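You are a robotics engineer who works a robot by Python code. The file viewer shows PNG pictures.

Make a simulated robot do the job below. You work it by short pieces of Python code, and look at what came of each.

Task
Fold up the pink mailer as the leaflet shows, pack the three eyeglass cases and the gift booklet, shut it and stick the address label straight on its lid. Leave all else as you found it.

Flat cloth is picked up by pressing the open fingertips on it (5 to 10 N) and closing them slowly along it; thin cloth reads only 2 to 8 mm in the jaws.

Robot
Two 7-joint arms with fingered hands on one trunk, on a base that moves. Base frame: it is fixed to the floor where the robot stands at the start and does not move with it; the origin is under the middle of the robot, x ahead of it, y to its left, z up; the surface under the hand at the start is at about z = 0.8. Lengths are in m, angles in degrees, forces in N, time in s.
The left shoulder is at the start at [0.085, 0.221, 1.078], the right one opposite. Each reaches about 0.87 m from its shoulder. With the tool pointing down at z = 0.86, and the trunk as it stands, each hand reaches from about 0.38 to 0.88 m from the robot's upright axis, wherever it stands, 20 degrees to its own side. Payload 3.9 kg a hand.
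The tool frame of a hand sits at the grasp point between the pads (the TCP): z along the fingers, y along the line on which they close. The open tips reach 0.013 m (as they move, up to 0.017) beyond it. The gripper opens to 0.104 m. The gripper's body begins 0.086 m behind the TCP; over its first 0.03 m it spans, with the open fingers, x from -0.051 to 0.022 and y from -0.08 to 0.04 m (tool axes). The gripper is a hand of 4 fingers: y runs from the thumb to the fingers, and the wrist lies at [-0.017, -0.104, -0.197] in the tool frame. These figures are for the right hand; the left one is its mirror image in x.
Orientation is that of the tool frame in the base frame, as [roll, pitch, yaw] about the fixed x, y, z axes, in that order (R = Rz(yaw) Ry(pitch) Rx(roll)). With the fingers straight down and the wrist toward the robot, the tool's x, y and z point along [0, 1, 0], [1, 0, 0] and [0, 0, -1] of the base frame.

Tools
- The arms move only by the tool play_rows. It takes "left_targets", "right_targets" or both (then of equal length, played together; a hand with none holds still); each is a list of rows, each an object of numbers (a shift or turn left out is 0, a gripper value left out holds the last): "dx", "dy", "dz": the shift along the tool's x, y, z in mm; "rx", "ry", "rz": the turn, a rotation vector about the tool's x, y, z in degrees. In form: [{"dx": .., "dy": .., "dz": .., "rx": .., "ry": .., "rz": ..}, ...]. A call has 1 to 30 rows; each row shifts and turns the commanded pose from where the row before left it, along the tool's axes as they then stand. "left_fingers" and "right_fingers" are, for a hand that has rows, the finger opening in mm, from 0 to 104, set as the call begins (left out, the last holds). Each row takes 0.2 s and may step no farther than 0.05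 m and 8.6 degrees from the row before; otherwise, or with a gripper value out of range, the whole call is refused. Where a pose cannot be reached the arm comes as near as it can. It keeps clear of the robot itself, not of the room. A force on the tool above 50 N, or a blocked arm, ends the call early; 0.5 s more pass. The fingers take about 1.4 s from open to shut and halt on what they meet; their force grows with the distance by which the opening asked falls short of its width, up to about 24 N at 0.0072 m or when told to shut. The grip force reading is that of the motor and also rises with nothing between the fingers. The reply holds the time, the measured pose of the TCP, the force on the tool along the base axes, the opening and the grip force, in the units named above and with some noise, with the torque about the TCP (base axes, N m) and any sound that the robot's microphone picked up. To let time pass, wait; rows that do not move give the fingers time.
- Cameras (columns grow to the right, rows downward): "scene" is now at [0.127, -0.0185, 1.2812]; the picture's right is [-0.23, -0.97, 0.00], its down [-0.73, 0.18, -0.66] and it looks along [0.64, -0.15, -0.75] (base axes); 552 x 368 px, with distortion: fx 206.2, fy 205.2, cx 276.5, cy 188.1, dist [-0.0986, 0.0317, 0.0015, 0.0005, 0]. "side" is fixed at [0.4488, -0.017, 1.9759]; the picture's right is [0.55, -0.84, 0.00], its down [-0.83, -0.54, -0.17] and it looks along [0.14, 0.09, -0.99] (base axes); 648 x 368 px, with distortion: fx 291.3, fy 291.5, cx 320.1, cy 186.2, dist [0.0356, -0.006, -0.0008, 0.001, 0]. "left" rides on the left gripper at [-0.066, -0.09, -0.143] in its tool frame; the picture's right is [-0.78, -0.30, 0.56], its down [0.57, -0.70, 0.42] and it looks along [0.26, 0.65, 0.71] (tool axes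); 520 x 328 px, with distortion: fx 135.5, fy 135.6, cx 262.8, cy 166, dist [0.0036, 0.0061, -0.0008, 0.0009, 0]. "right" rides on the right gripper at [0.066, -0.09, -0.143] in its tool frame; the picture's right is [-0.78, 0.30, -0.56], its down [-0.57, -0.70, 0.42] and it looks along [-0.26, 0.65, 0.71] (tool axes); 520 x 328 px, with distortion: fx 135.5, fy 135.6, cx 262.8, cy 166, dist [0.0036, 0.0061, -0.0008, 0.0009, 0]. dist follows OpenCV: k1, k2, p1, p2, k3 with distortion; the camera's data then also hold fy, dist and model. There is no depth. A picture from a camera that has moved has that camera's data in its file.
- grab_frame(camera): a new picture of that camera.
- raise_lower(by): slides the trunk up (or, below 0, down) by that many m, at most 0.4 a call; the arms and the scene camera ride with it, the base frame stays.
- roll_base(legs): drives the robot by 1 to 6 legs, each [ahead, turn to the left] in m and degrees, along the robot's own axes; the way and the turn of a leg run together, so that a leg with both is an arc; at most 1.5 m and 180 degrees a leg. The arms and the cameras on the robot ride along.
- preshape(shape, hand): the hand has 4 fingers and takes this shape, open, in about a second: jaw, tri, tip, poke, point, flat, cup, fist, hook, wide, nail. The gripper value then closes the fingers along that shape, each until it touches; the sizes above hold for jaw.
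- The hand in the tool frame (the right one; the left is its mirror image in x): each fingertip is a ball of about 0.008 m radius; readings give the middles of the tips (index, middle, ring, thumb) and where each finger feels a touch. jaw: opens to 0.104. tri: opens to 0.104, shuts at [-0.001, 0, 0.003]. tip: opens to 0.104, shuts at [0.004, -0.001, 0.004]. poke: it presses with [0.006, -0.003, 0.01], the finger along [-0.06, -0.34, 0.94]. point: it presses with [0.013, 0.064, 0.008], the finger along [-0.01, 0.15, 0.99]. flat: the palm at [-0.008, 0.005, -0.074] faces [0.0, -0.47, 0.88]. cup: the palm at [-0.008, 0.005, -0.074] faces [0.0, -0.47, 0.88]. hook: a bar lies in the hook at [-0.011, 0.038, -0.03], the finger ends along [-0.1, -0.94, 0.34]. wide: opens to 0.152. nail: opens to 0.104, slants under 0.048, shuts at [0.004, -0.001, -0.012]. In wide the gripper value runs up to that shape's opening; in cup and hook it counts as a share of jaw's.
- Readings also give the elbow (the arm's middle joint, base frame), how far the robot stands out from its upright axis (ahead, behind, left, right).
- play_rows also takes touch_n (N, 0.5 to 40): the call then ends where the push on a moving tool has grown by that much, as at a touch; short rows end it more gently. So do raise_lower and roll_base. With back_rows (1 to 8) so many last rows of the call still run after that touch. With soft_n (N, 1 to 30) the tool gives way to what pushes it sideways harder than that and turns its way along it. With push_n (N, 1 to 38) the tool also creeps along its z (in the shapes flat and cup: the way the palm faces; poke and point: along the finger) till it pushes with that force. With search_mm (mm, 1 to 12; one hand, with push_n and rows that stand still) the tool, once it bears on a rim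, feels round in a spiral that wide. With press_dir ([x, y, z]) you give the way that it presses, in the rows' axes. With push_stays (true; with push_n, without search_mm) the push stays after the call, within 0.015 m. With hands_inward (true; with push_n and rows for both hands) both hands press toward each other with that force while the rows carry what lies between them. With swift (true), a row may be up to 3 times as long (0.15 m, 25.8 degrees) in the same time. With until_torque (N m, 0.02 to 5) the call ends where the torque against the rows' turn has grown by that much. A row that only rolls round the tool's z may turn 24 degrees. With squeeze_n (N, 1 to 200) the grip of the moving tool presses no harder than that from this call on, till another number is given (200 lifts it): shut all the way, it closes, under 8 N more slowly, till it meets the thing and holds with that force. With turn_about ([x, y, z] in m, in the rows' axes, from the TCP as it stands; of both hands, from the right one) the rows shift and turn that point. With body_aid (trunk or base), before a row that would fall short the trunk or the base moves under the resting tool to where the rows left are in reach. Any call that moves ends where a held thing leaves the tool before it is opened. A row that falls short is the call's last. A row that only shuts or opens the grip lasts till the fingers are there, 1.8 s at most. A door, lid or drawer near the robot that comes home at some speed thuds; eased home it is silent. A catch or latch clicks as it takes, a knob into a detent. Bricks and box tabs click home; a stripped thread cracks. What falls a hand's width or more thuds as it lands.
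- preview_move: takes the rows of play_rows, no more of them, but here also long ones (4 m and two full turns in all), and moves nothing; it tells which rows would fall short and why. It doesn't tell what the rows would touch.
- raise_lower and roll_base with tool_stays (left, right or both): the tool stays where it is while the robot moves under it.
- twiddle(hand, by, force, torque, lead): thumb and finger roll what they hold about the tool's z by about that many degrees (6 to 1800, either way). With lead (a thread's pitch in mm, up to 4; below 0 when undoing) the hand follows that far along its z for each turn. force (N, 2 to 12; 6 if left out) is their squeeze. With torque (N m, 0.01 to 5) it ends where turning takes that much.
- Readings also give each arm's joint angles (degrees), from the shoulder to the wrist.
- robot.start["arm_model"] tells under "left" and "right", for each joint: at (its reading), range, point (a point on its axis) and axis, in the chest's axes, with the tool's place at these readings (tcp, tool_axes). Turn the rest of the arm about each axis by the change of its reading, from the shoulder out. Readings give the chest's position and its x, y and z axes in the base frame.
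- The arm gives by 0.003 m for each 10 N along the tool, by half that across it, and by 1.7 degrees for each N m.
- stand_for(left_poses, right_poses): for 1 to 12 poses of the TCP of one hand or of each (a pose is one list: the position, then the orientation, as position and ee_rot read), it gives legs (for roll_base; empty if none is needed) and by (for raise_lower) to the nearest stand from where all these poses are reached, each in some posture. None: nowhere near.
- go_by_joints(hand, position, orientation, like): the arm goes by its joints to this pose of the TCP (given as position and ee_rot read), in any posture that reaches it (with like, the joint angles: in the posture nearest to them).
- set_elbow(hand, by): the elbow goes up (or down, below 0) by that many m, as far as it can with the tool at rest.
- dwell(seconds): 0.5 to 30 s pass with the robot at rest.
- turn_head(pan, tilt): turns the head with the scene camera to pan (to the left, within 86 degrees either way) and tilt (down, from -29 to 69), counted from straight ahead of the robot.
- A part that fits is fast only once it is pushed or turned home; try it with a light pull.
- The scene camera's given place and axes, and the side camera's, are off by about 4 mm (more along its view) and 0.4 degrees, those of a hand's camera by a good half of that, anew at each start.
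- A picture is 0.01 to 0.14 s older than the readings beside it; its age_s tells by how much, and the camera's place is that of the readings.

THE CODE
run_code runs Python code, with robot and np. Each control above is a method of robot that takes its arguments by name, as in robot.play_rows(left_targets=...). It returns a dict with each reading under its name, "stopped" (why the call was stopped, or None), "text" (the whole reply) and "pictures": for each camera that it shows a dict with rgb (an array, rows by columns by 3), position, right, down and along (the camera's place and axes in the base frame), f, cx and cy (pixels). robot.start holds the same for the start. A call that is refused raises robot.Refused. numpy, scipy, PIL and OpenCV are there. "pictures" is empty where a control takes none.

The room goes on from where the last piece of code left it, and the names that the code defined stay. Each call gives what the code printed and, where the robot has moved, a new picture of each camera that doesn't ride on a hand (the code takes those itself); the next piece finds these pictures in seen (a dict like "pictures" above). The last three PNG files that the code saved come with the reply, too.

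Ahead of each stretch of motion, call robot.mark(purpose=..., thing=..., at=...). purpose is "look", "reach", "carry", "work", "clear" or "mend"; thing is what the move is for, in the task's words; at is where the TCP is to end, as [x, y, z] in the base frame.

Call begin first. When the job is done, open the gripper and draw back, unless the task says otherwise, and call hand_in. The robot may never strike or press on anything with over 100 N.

Request:
begin()

```text
The code runs in /workdir/runs/start0.
t: 0.0
left_position: [0.5337, 0.2066, 1.0466]
left_ee_rot: [-179.9, 0.0, 90.0]
left_force: [-0.4, 0.4, -0.3]
left_moment: [-0.02, -0.02, 0.03]
left_grip_width: 0.1036
left_gripper_force: 0.0
left_shape: jaw
left_fingertips: [[-0.0124, 0.0589, 0.0033], [0.0109, 0.0605, 0.0042], [0.0352, 0.06, 0.0], [-0.0004, -0.0596, 0.0009]]
left_joint angles: [46.6, 48.2, -11.0, 126.8, 51.8, -115.1, 48.4]
left_elbow: [0.2861, 0.4023, 0.9773]
right_position: [0.5509, -0.2524, 1.0931]
right_ee_rot: [-180.0, -0.1, 90.1]
right_force: [-0.5, 0.4, -0.4]
right_moment: [-0.01, 0.02, 0.0]
right_grip_width: 0.1036
right_gripper_force: 0.1
right_shape: jaw
right_fingertips: [[0.0121, 0.0592, 0.003], [-0.0109, 0.0603, 0.0038], [-0.0343, 0.0585, -0.0004], [-0.0001, -0.0599, 0.0015]]
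right_joint angles: [67.9, 84.0, -32.2, 99.2, -97.1, 87.9, -148.6]
right_elbow: [0.215, -0.4744, 1.1378]
trunk travel left (down, up): [-0.525, 0.415]
robot x, y, heading: [0.0014, 0.0021, -0.1]
stands out: [0.628, 0.235, 0.481, 0.544]
chest position: [0.0014, -0.0001, 1.0727]
chest axes: [[1.0, 0.0, -0.0002], [0.0, 1.0, 0.0], [0.0002, 0.0, 1.0]]
head pan, tilt: [-13.6, 48.7]
at 0 s; pictures: scene, side
```

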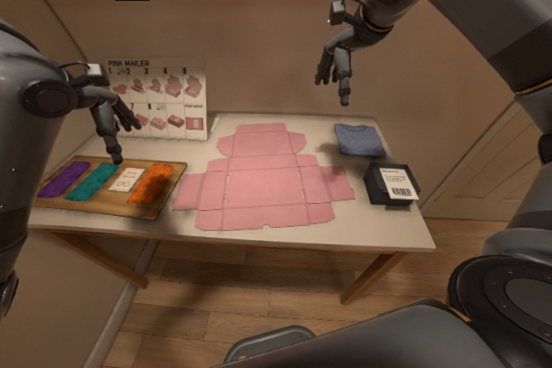

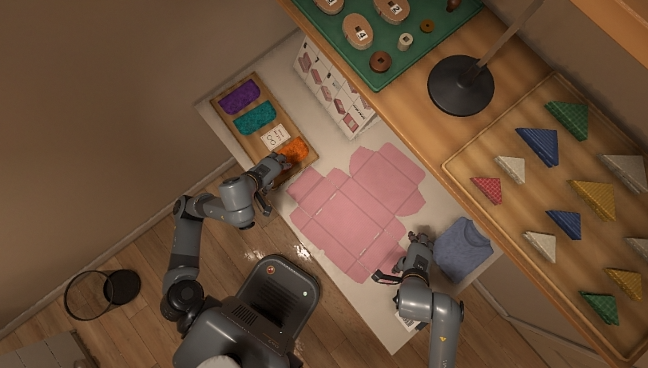

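```python
from PIL import Image
import cv2
print(robot.start.keys())
def save(p,name,s=3,crop=None):
    im=p['rgb'] if isinstance(p,dict) else p
    if crop: im=im[crop[1]:crop[3],crop[0]:crop[2]]
    im=cv2.resize(np.asarray(im),None,fx=s,fy=s,interpolation=cv2.INTER_CUBIC)
    Image.fromarray(im).save(name)
def grab(c):
    r=robot.grab_frame(camera=c)
    return r['pictures'][c]
P={c:grab(c) for c in ['scene','side','left','right']}
for c in P: print(c,{k:v for k,v in P[c].items() if k!='rgb'})
save(P['scene'],'a.png',8,(90,45,230,150))
save(P['left'],'b.png',3)
save(P['right'],'c.png',3)
print(robot.start['arm_model'])
```

```text
dict_keys(['stopped', 'text', 't', 'left_position', 'left_ee_rot', 'left_force', 'left_moment', 'left_grip_width', 'left_gripper_force', 'left_shape', 'left_fingertips', 'left_joint angles', 'left_elbow', 'right_position', 'right_ee_rot', 'right_force', 'right_moment', 'right_grip_width', 'right_gripper_force', 'right_shape', 'right_fingertips', 'right_joint angles', 'right_elbow', 'trunk travel left (down, up)', 'robot x, y, heading', 'stands out', 'chest position', 'chest axes', 'head pan, tilt', 'pictures', 'arm_model'])
scene {'position': array([ 0.127 , -0.0185,  1.2812]), 'right': array([-0.2347, -0.9721,  0.    ]), 'down': array([-0.7305,  0.1764, -0.6597]), 'along': array([ 0.6413, -0.1548, -0.7515]), 'f': 206.2, 'cx': 276.5, 'cy': 188.1, 'fy': 205.2, 'dist': array([-0.0986,  0.0317,  0.0015,  0.0005,  0.    ]), 'model': 'radial', 'age_s': 0.035}
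side {'position': array([ 0.4488, -0.017 ,  1.9759]), 'right': array([ 0.5464, -0.8376,  0.    ]), 'down': array([-0.8254, -0.5384, -0.17  ]), 'along': array([ 0.1424,  0.0929, -0.9854]), 'f': 291.3, 'cx': 320.1, 'cy': 186.2, 'fy': 291.5, 'dist': array([ 0.0356, -0.006 , -0.0008,  0.001 ,  0.    ]), 'model': 'radial', 'age_s': 0.027}
left {'position': array([0.4428, 0.1393, 1.1924]), 'right': array([-0.2966, -0.7759, -0.5568]), 'down': array([-0.7005,  0.573 , -0.4254]), 'along': array([ 0.6491,  0.2638, -0.7135]), 'f': 135.5, 'cx': 262.8, 'cy': 166.0, 'fy': 135.6, 'dist': array([ 0.0036,  0.0061, -0.0008,  0.0009,  0.    ]), 'model': 'radial', 'age_s': 0.032}
right {'position': array([ 0.4614, -0.1868,  1.237 ]), 'right': array([ 0.2956, -0.7764,  0.5566]), 'down': array([-0.7005, -0.5723, -0.4262]), 'along': array([ 0.6494, -0.2639, -0.7132]), 'f': 135.5, 'cx': 262.8, 'cy': 166.0, 'fy': 135.6, 'dist': array([ 0.0036,  0.0061, -0.0008,  0.0009,  0.    ]), 'model': 'radial', 'age_s': 0.027}
{'left': {'at': [46.65, 48.21, -11.03, 126.75, 51.85, -115.13, 48.4], 'range': [[-66.0, 170.0], [-23.0, 147.0], [-147.0, 147.0], [2.0, 144.0], [-164.0, 164.0], [-115.0, 115.0], [-172.0, 172.0]], 'point': [[0.0698, 0.1536, 0.0001], [0.0847, 0.2212, 0.0062], [0.1388, 0.279, -0.0293], [0.2872, 0.4035, -0.0953], [0.3398, 0.3393, -0.0185], [0.4286, 0.2233, 0.1717], [0.4617, 0.2233, 0.1278]], 'axis': [[0.0001, -0.9553, -0.2955], [0.6864, -0.2149, 0.6948], [-0.6232, -0.6662, 0.4097], [0.2366, -0.6599, -0.7131], [-0.2243, 0.677, -0.7009], [-0.5972, -0.6639, -0.4501], [-0.6019, 0.0, 0.7986]], 'slides': [False, False, False, False, False, False, False], 'tcp': [0.533, 0.2065, -0.0249], 'tool_axes': [[0.0, 1.0, 0.0], [1.0, 0.0, 0.0001], [0.0001, 0.0, -1.0]]}, 'right': {'at': [67.89, 83.97, -32.17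, 99.22, -97.08, 87.88, -148.63], 'range': [[-66.0, 170.0], [-23.0, 147.0], [-147.0, 147.0], [2.0, 144.0], [-164.0, 164.0], [-115.0, 115.0], [-172.0, 172.0]], 'point': [[0.0698, -0.1535, 0.0001], [0.0888, -0.2192, 0.0123], [0.1205, -0.2992, 0.0236], [0.2174, -0.4745, 0.0651], [0.3086, -0.443, 0.1242], [0.446, -0.2698, 0.217], [0.4791, -0.2698, 0.1731]], 'axis': [[-0.0001, -0.9553, 0.2955], [-0.3763, -0.2738, -0.8851], [0.3652, -0.9218, 0.1299], [-0.5204, -0.0865, 0.8495], [0.7034, 0.5207, 0.4839], [-0.4164, 0.8535, -0.3133], [0.6018, 0.0004, -0.7987]], 'slides': [False, False, False, False, False, False, False], 'tcp': [0.5504, -0.2529, 0.0205], 'tool_axes': [[-0.0008, 1.0, 0.0], [1.0, 0.0008, 0.0], [0.0, 0.0, -1.0]]}}
at 0 s; pictures: a.png, b.png, c.png
```

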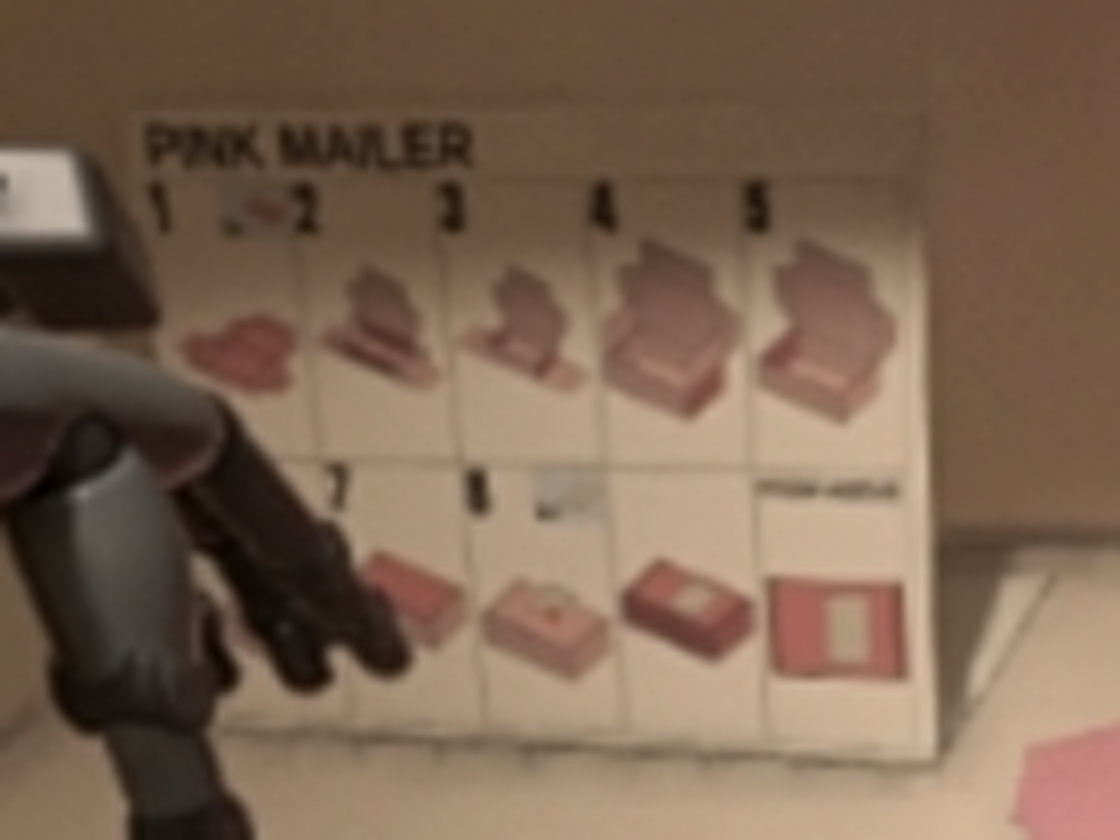

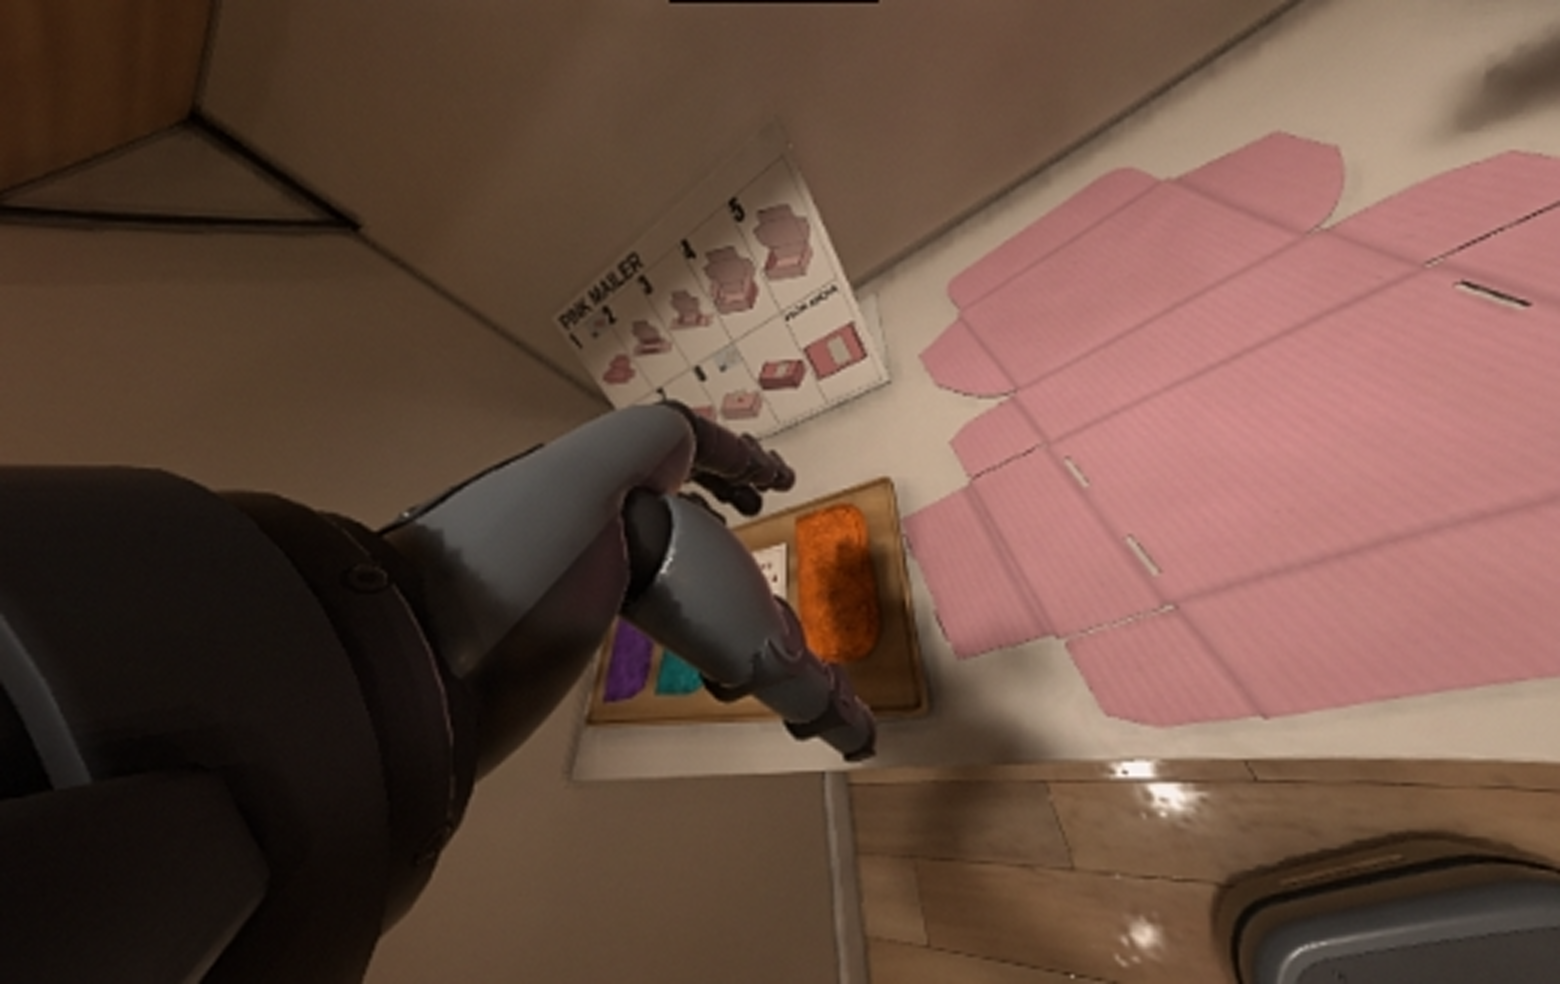

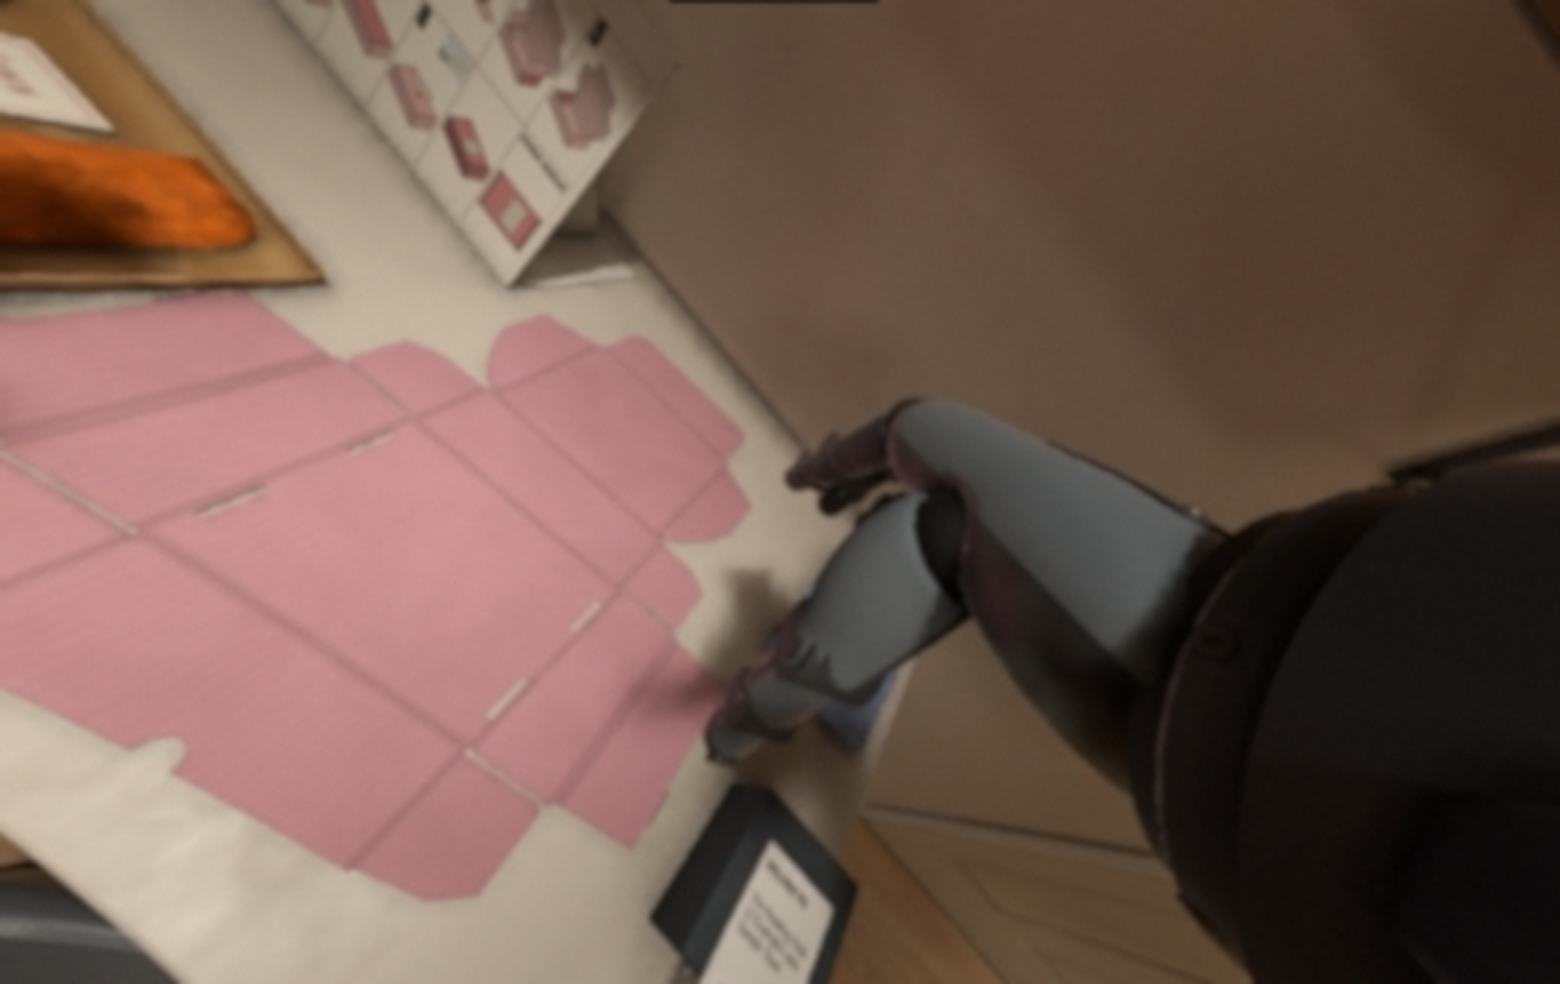

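```python
def avg(c,n=8):
    ps=[grab(c) for _ in range(n)]
    p=dict(ps[-1]); p['rgb']=np.mean([q['rgb'].astype(np.float32) for q in ps],0).round().astype(np.uint8)
    return p
def Kmat(p): return np.array([[p['f'],0,p['cx']],[0,p['fy'],p['cy']],[0,0,1.]])
def Rc(p): return np.array([p['right'],p['down'],p['along']])
def proj(p,X):
    X=np.asarray(X,float); sh=X.shape[:-1]; X=X.reshape(-1,3)
    c=(X-p['position'])@Rc(p).T
    z=np.maximum(c[:,2],1e-6)
    x=c[:,0]/z;y=c[:,1]/z
    k1,k2,p1,p2,k3=p['dist']; r2=x*x+y*y
    d=1+k1*r2+k2*r2**2+k3*r2**3
    xd=x*d+2*p1*x*y+p2*(r2+2*x*x); yd=y*d+p1*(r2+2*y*y)+2*p2*x*y
    uv=np.stack([p['f']*xd+p['cx'],p['fy']*yd+p['cy']],1)
    uv[(c[:,2]<=0.01)|(r2>8)]=-1e4
    return uv.reshape(sh+(2,))
def ray(p,uv):
    n=cv2.undistortPointsIter(np.array(uv,float).reshape(-1,1,2),Kmat(p),np.array(p['dist'],float),None,None,(3,100,1e-9)).reshape(2)
    d=Rc(p).T@np.array([n[0],n[1],1.]); return d/np.linalg.norm(d)
def onz(p,uv,z):
    d=ray(p,uv); return p['position']+d*(z-p['position'][2])/d[2]
def tri(*obs):
    A=np.zeros((3,3));b=np.zeros(3)
    for p,uv in obs:
        d=ray(p,uv);M=np.eye(3)-np.outer(d,d);A+=M;b+=M@p['position']
    X=np.linalg.solve(A,b)
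    return X,[np.round(proj(p,X)-np.array(uv),1) for p,uv in obs]
def top(p,z,xr=(0.3,0.95),yr=(-0.55,0.55),res=0.00075,grid=0.05,name=None):
    xs=np.arange(xr[1],xr[0],-res); ys=np.arange(yr[1],yr[0],-res)
    X=np.stack(list(np.meshgrid(xs,ys,indexing='ij'))+[np.full((len(xs),len(ys)),z)],-1)
    uv=proj(p,X).astype(np.float32)
    im=cv2.remap(p['rgb'],uv[...,0],uv[...,1],cv2.INTER_CUBIC)
    if grid:
        for x in np.arange(np.ceil(xr[0]/grid)*grid,xr[1],grid):
            r=int(round((xr[1]-x)/res)); cv2.putText(im,'%.2f'%x,(0,r),0,0.4,(255,255,0),1)
            for y in np.arange(np.ceil(yr[0]/grid)*grid,yr[1],grid):
                c=int(round((yr[1]-y)/res)); cv2.drawMarker(im,(c,r),(0,255,255),0,5,1)
        for y in np.arange(np.ceil(yr[0]/grid)*grid,yr[1],grid):
            c=int(round((yr[1]-y)/res)); cv2.putText(im,'%.2f'%y,(c-15,10),0,0.4,(255,255,0),1)
    if name: Image.fromarray(im).save(name)
    return im
P0={c:avg(c,12) for c in ['scene','side','left','right']}
top(P0['scene'],0.8,name='a.png');top(P0['side'],0.8,name='b.png');top(P0['left'],0.8,name='c.png');
```

```text
at 0 s; pictures: a.png, b.png, c.png
```

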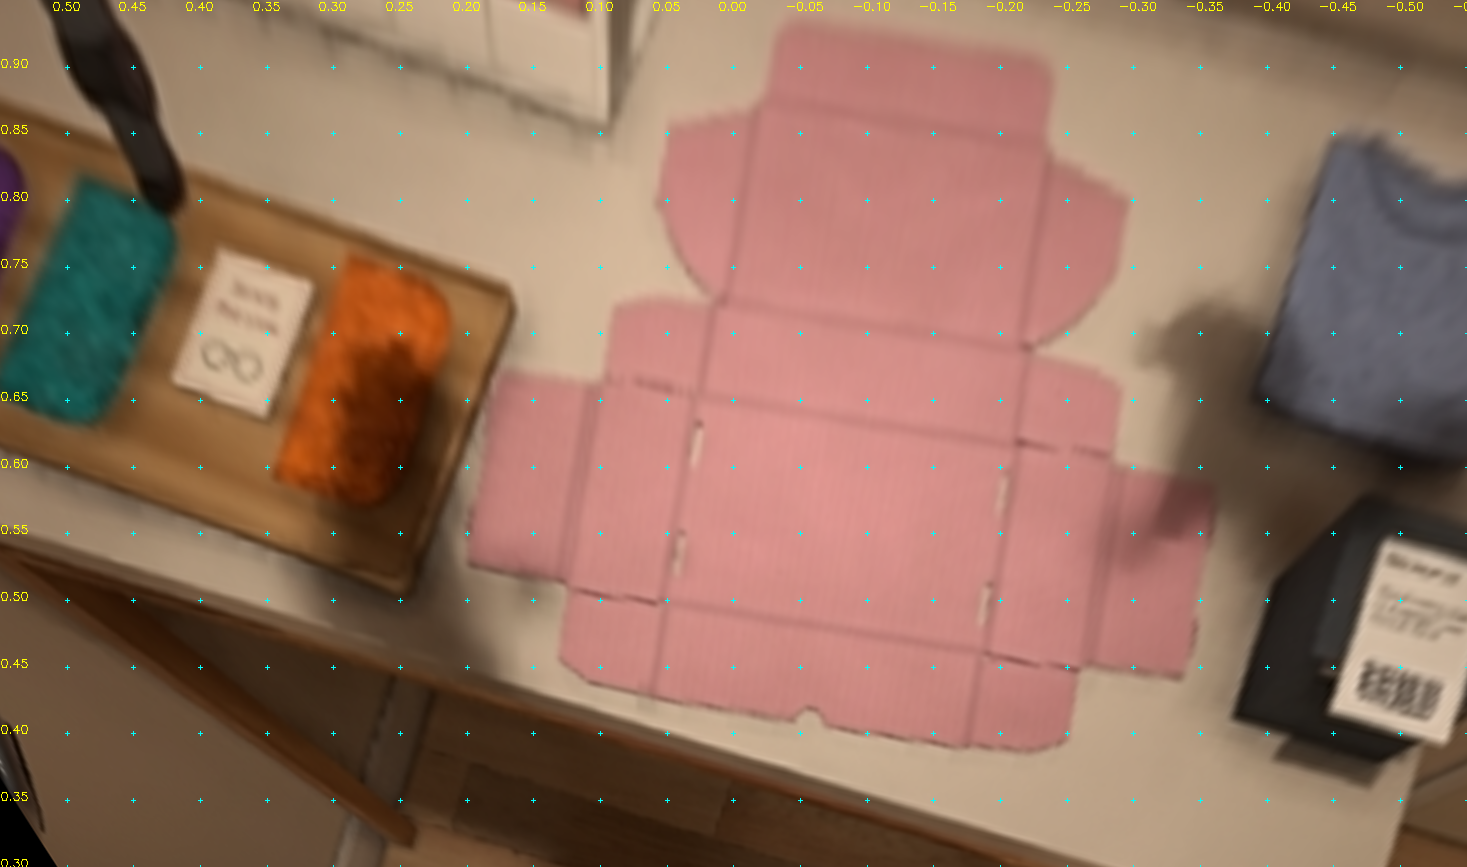

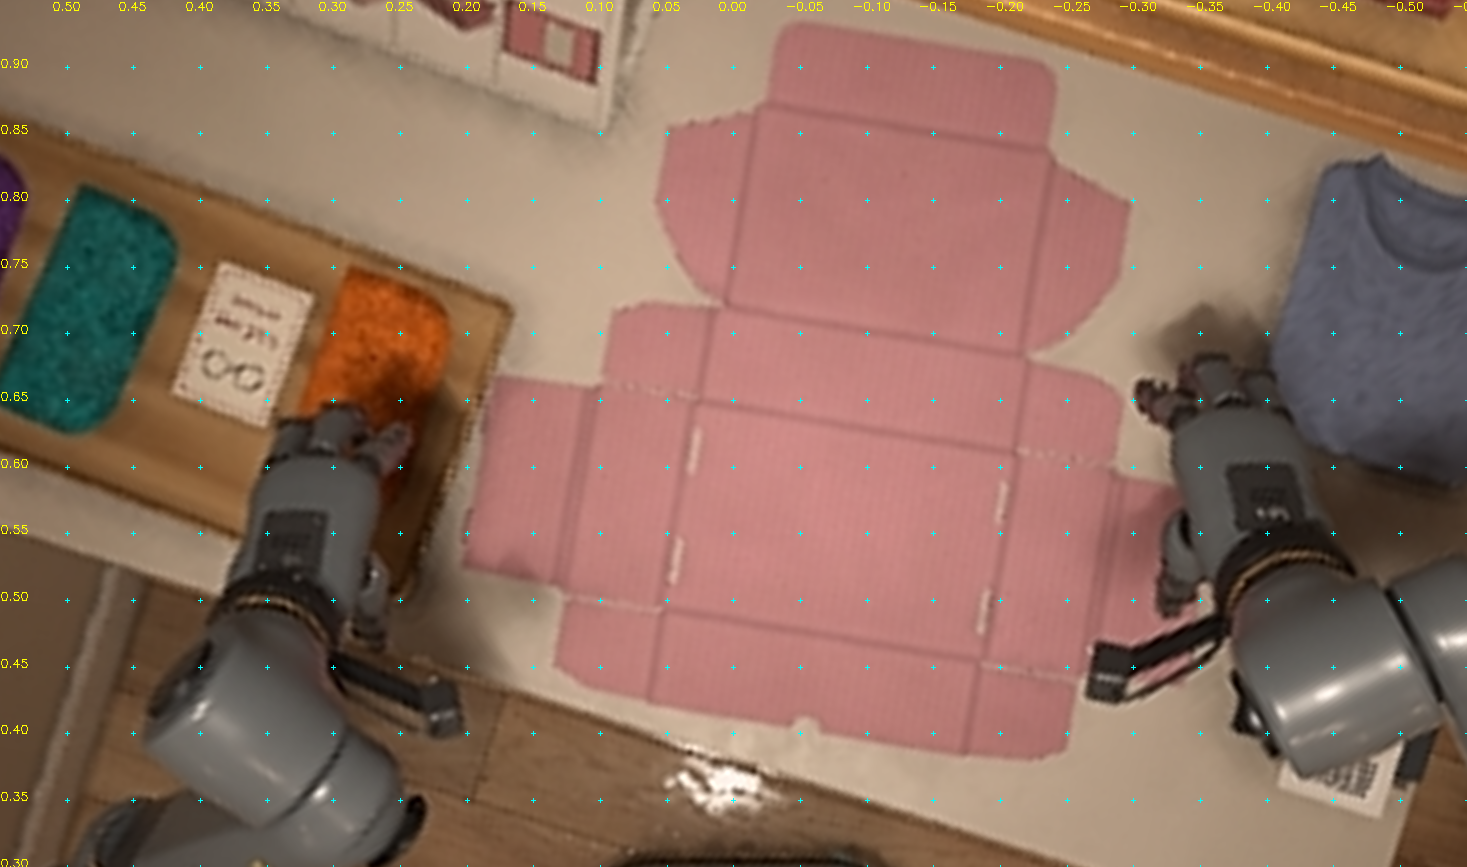

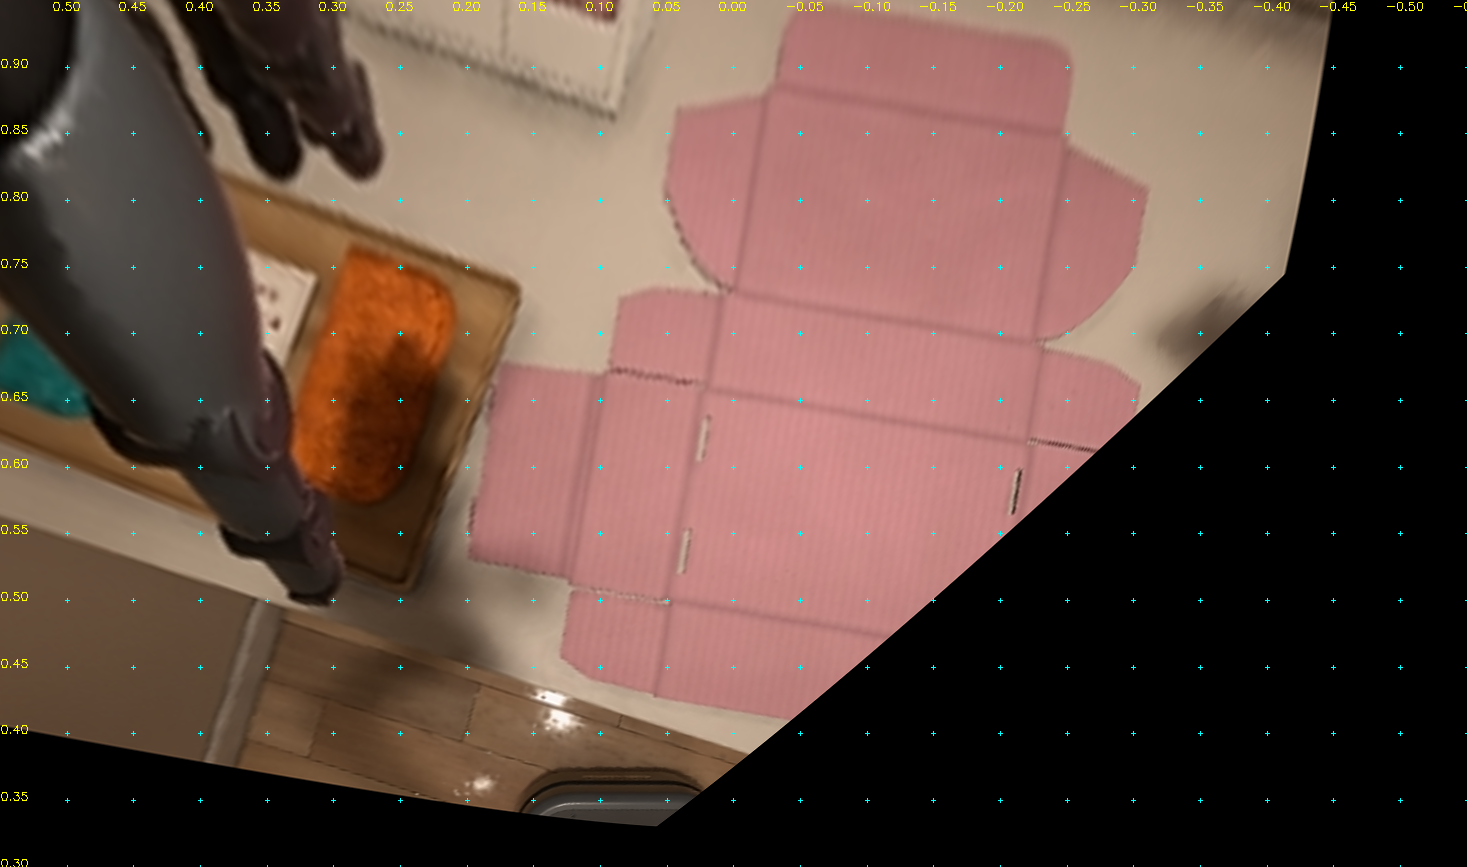

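```python
def enh(p,crop,s,name,gain=1.5,sh=1.0):
    im=p['rgb'][crop[1]:crop[3],crop[0]:crop[2]].astype(np.float32)
    im=cv2.resize(im,None,fx=s,fy=s,interpolation=cv2.INTER_LANCZOS4)
    bl=cv2.GaussianBlur(im,(0,0),s*0.9)
    im=(im+sh*(im-bl))*gain
    Image.fromarray(np.clip(im,0,255).astype(np.uint8)).save(name)
enh(P0['scene'],(100,52,215,145),12,'a.png',1.3)
enh(P0['side'],(285,28,385,145),10,'b.png',1.3)
enh(P0['left'],(178,32,305,155),10,'c.png',1.6)
```

```text
at 0 s; pictures: a.png, b.png, c.png
```

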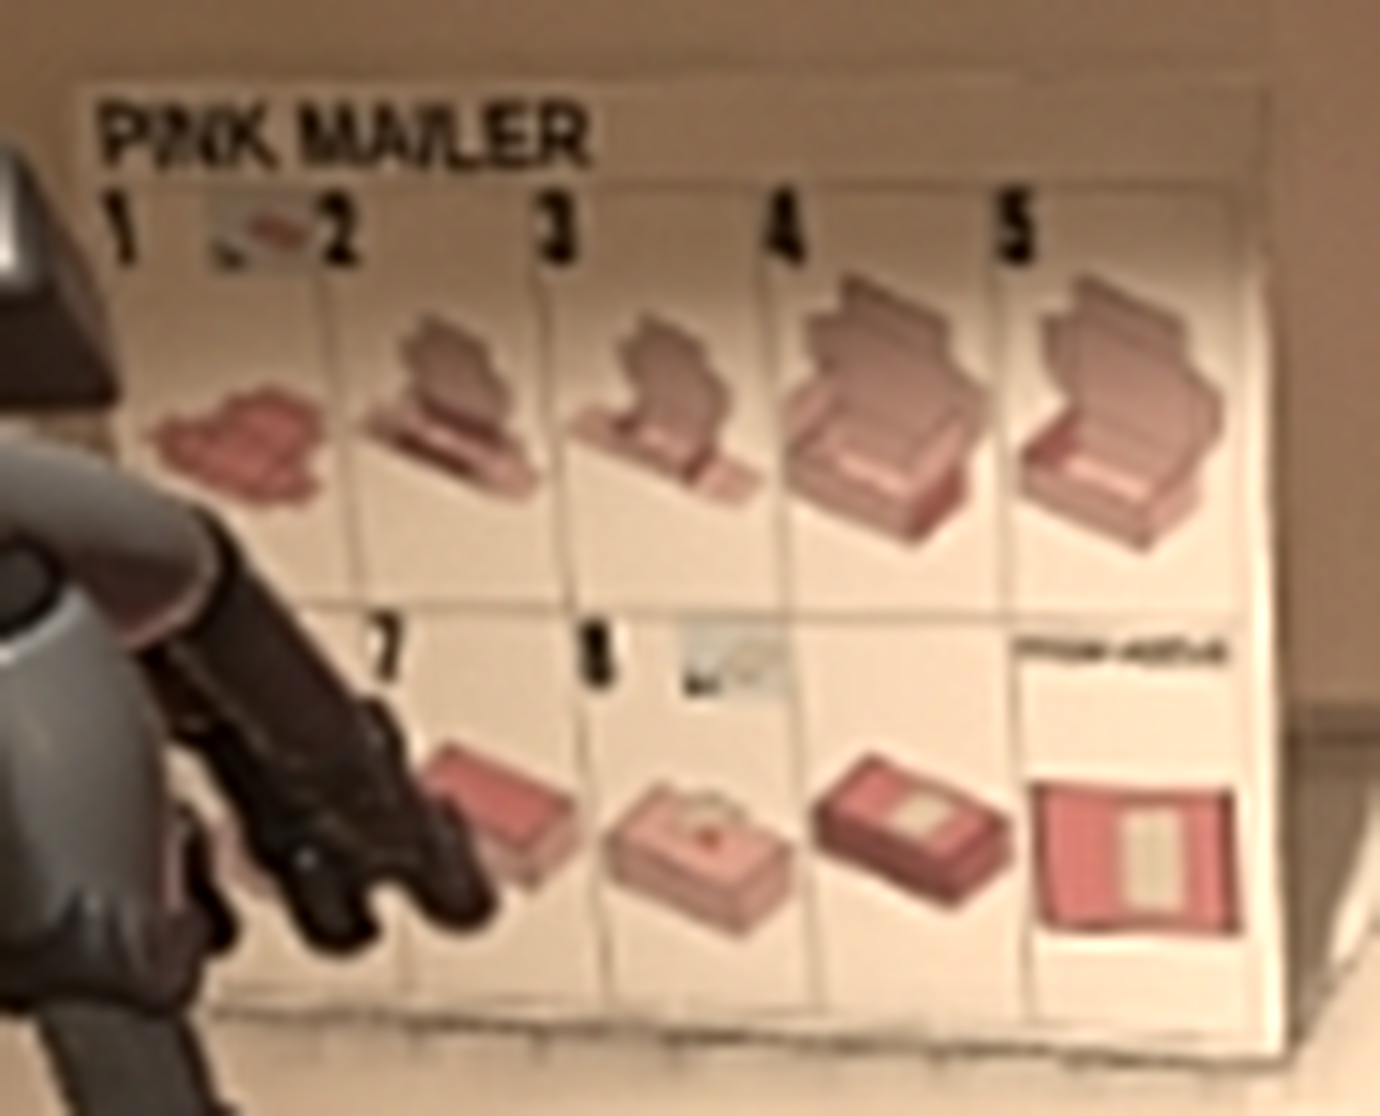

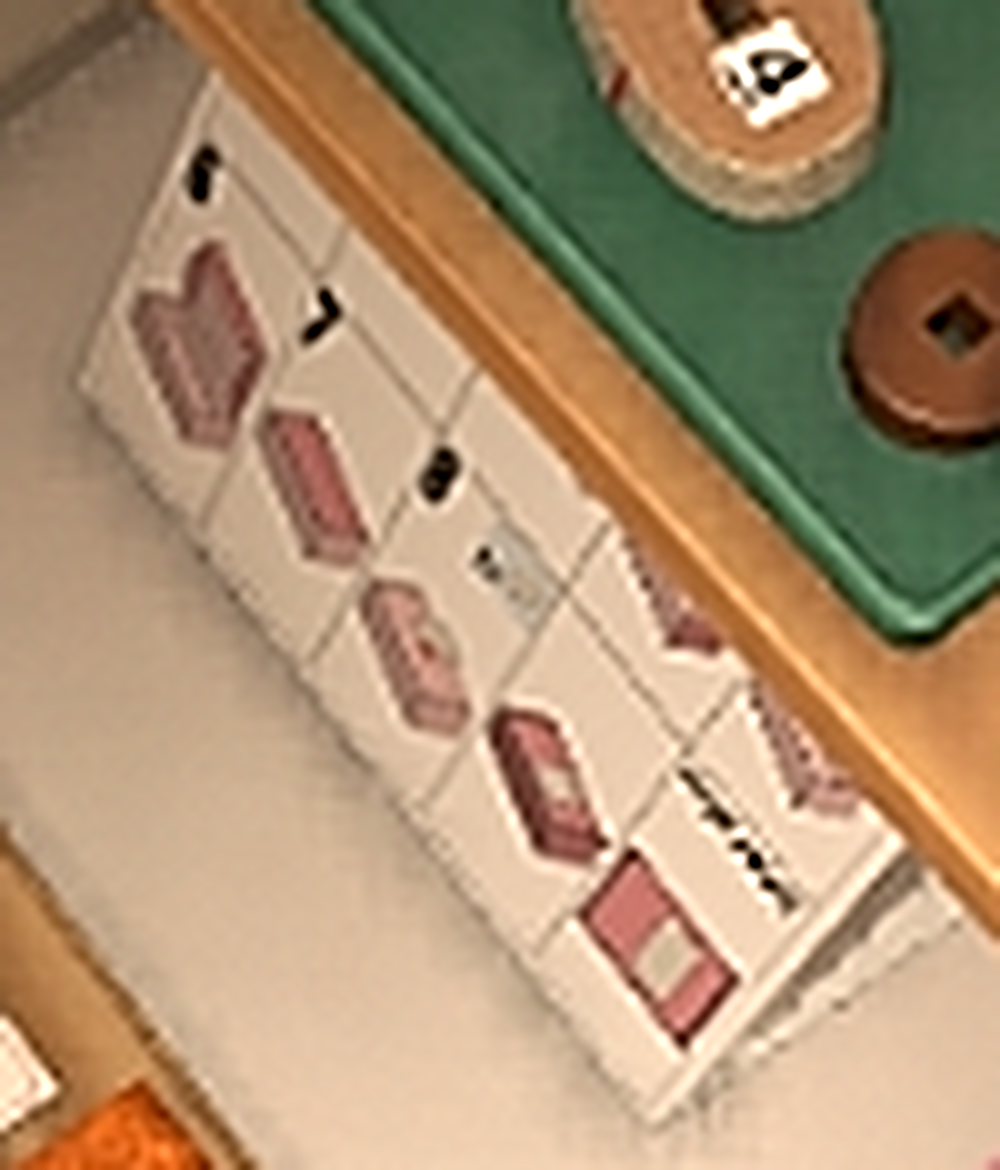

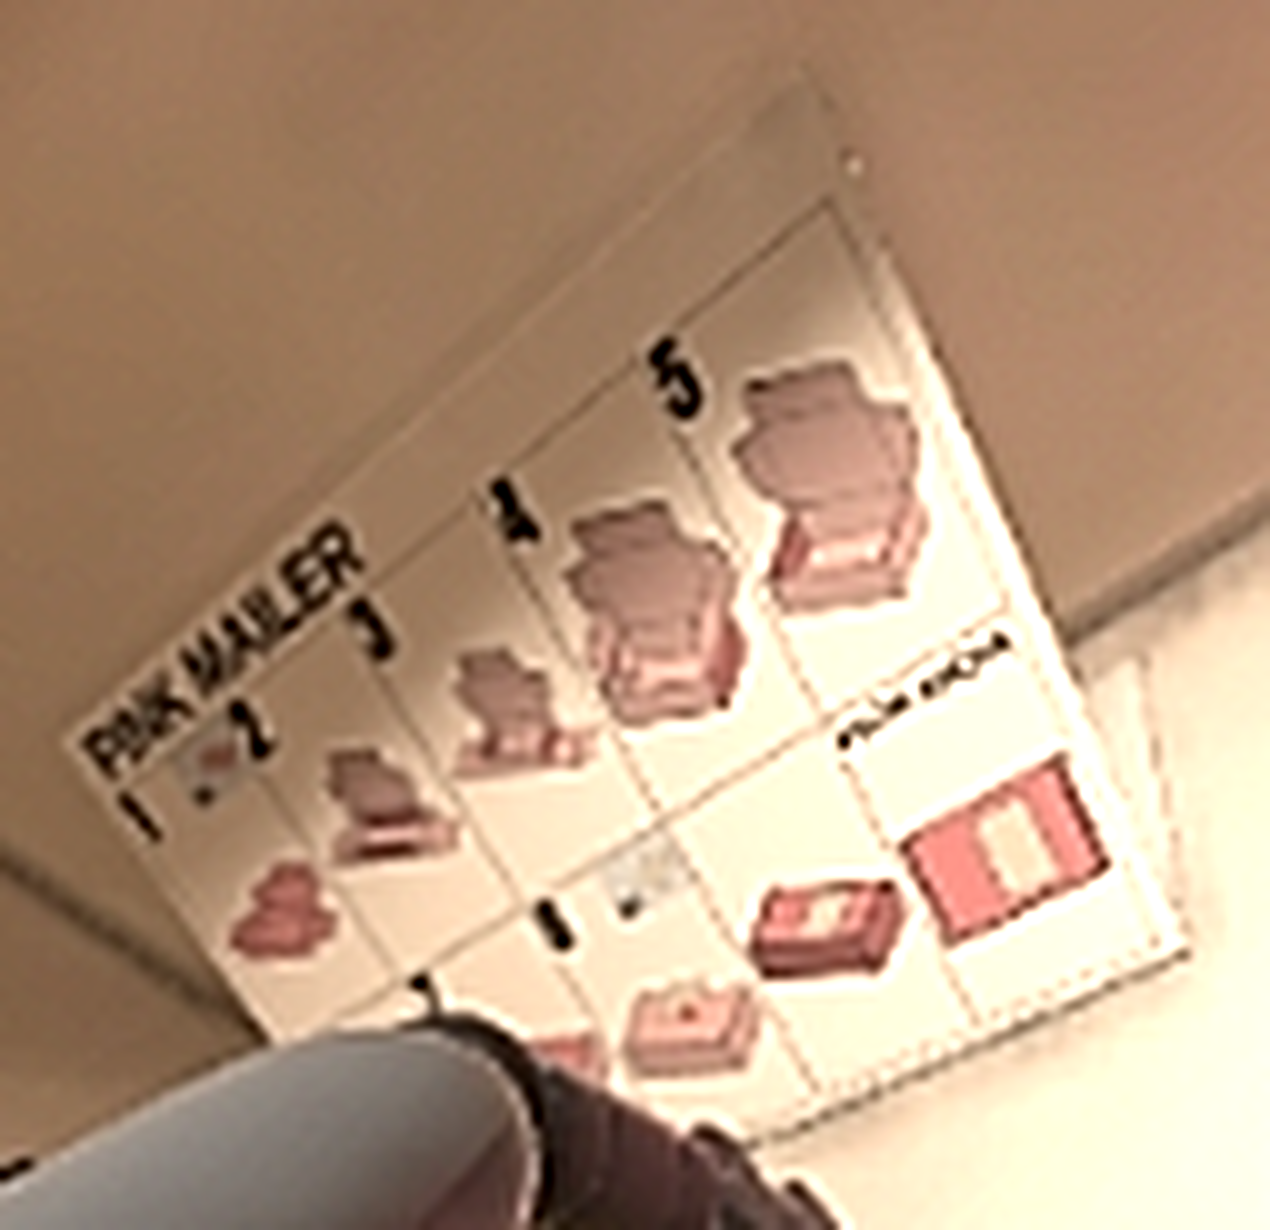

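```python
enh(P0['scene'],(165,115,365,240),8,'a.png',1.2,0.7)
enh(P0['left'],(290,35,520,255),6,'b.png',1.4,0.7)
enh(P0['right'],(0,85,300,328),5,'c.png',1.3,1.5)
```

```text
at 0 s; pictures: a.png, b.png, c.png
```

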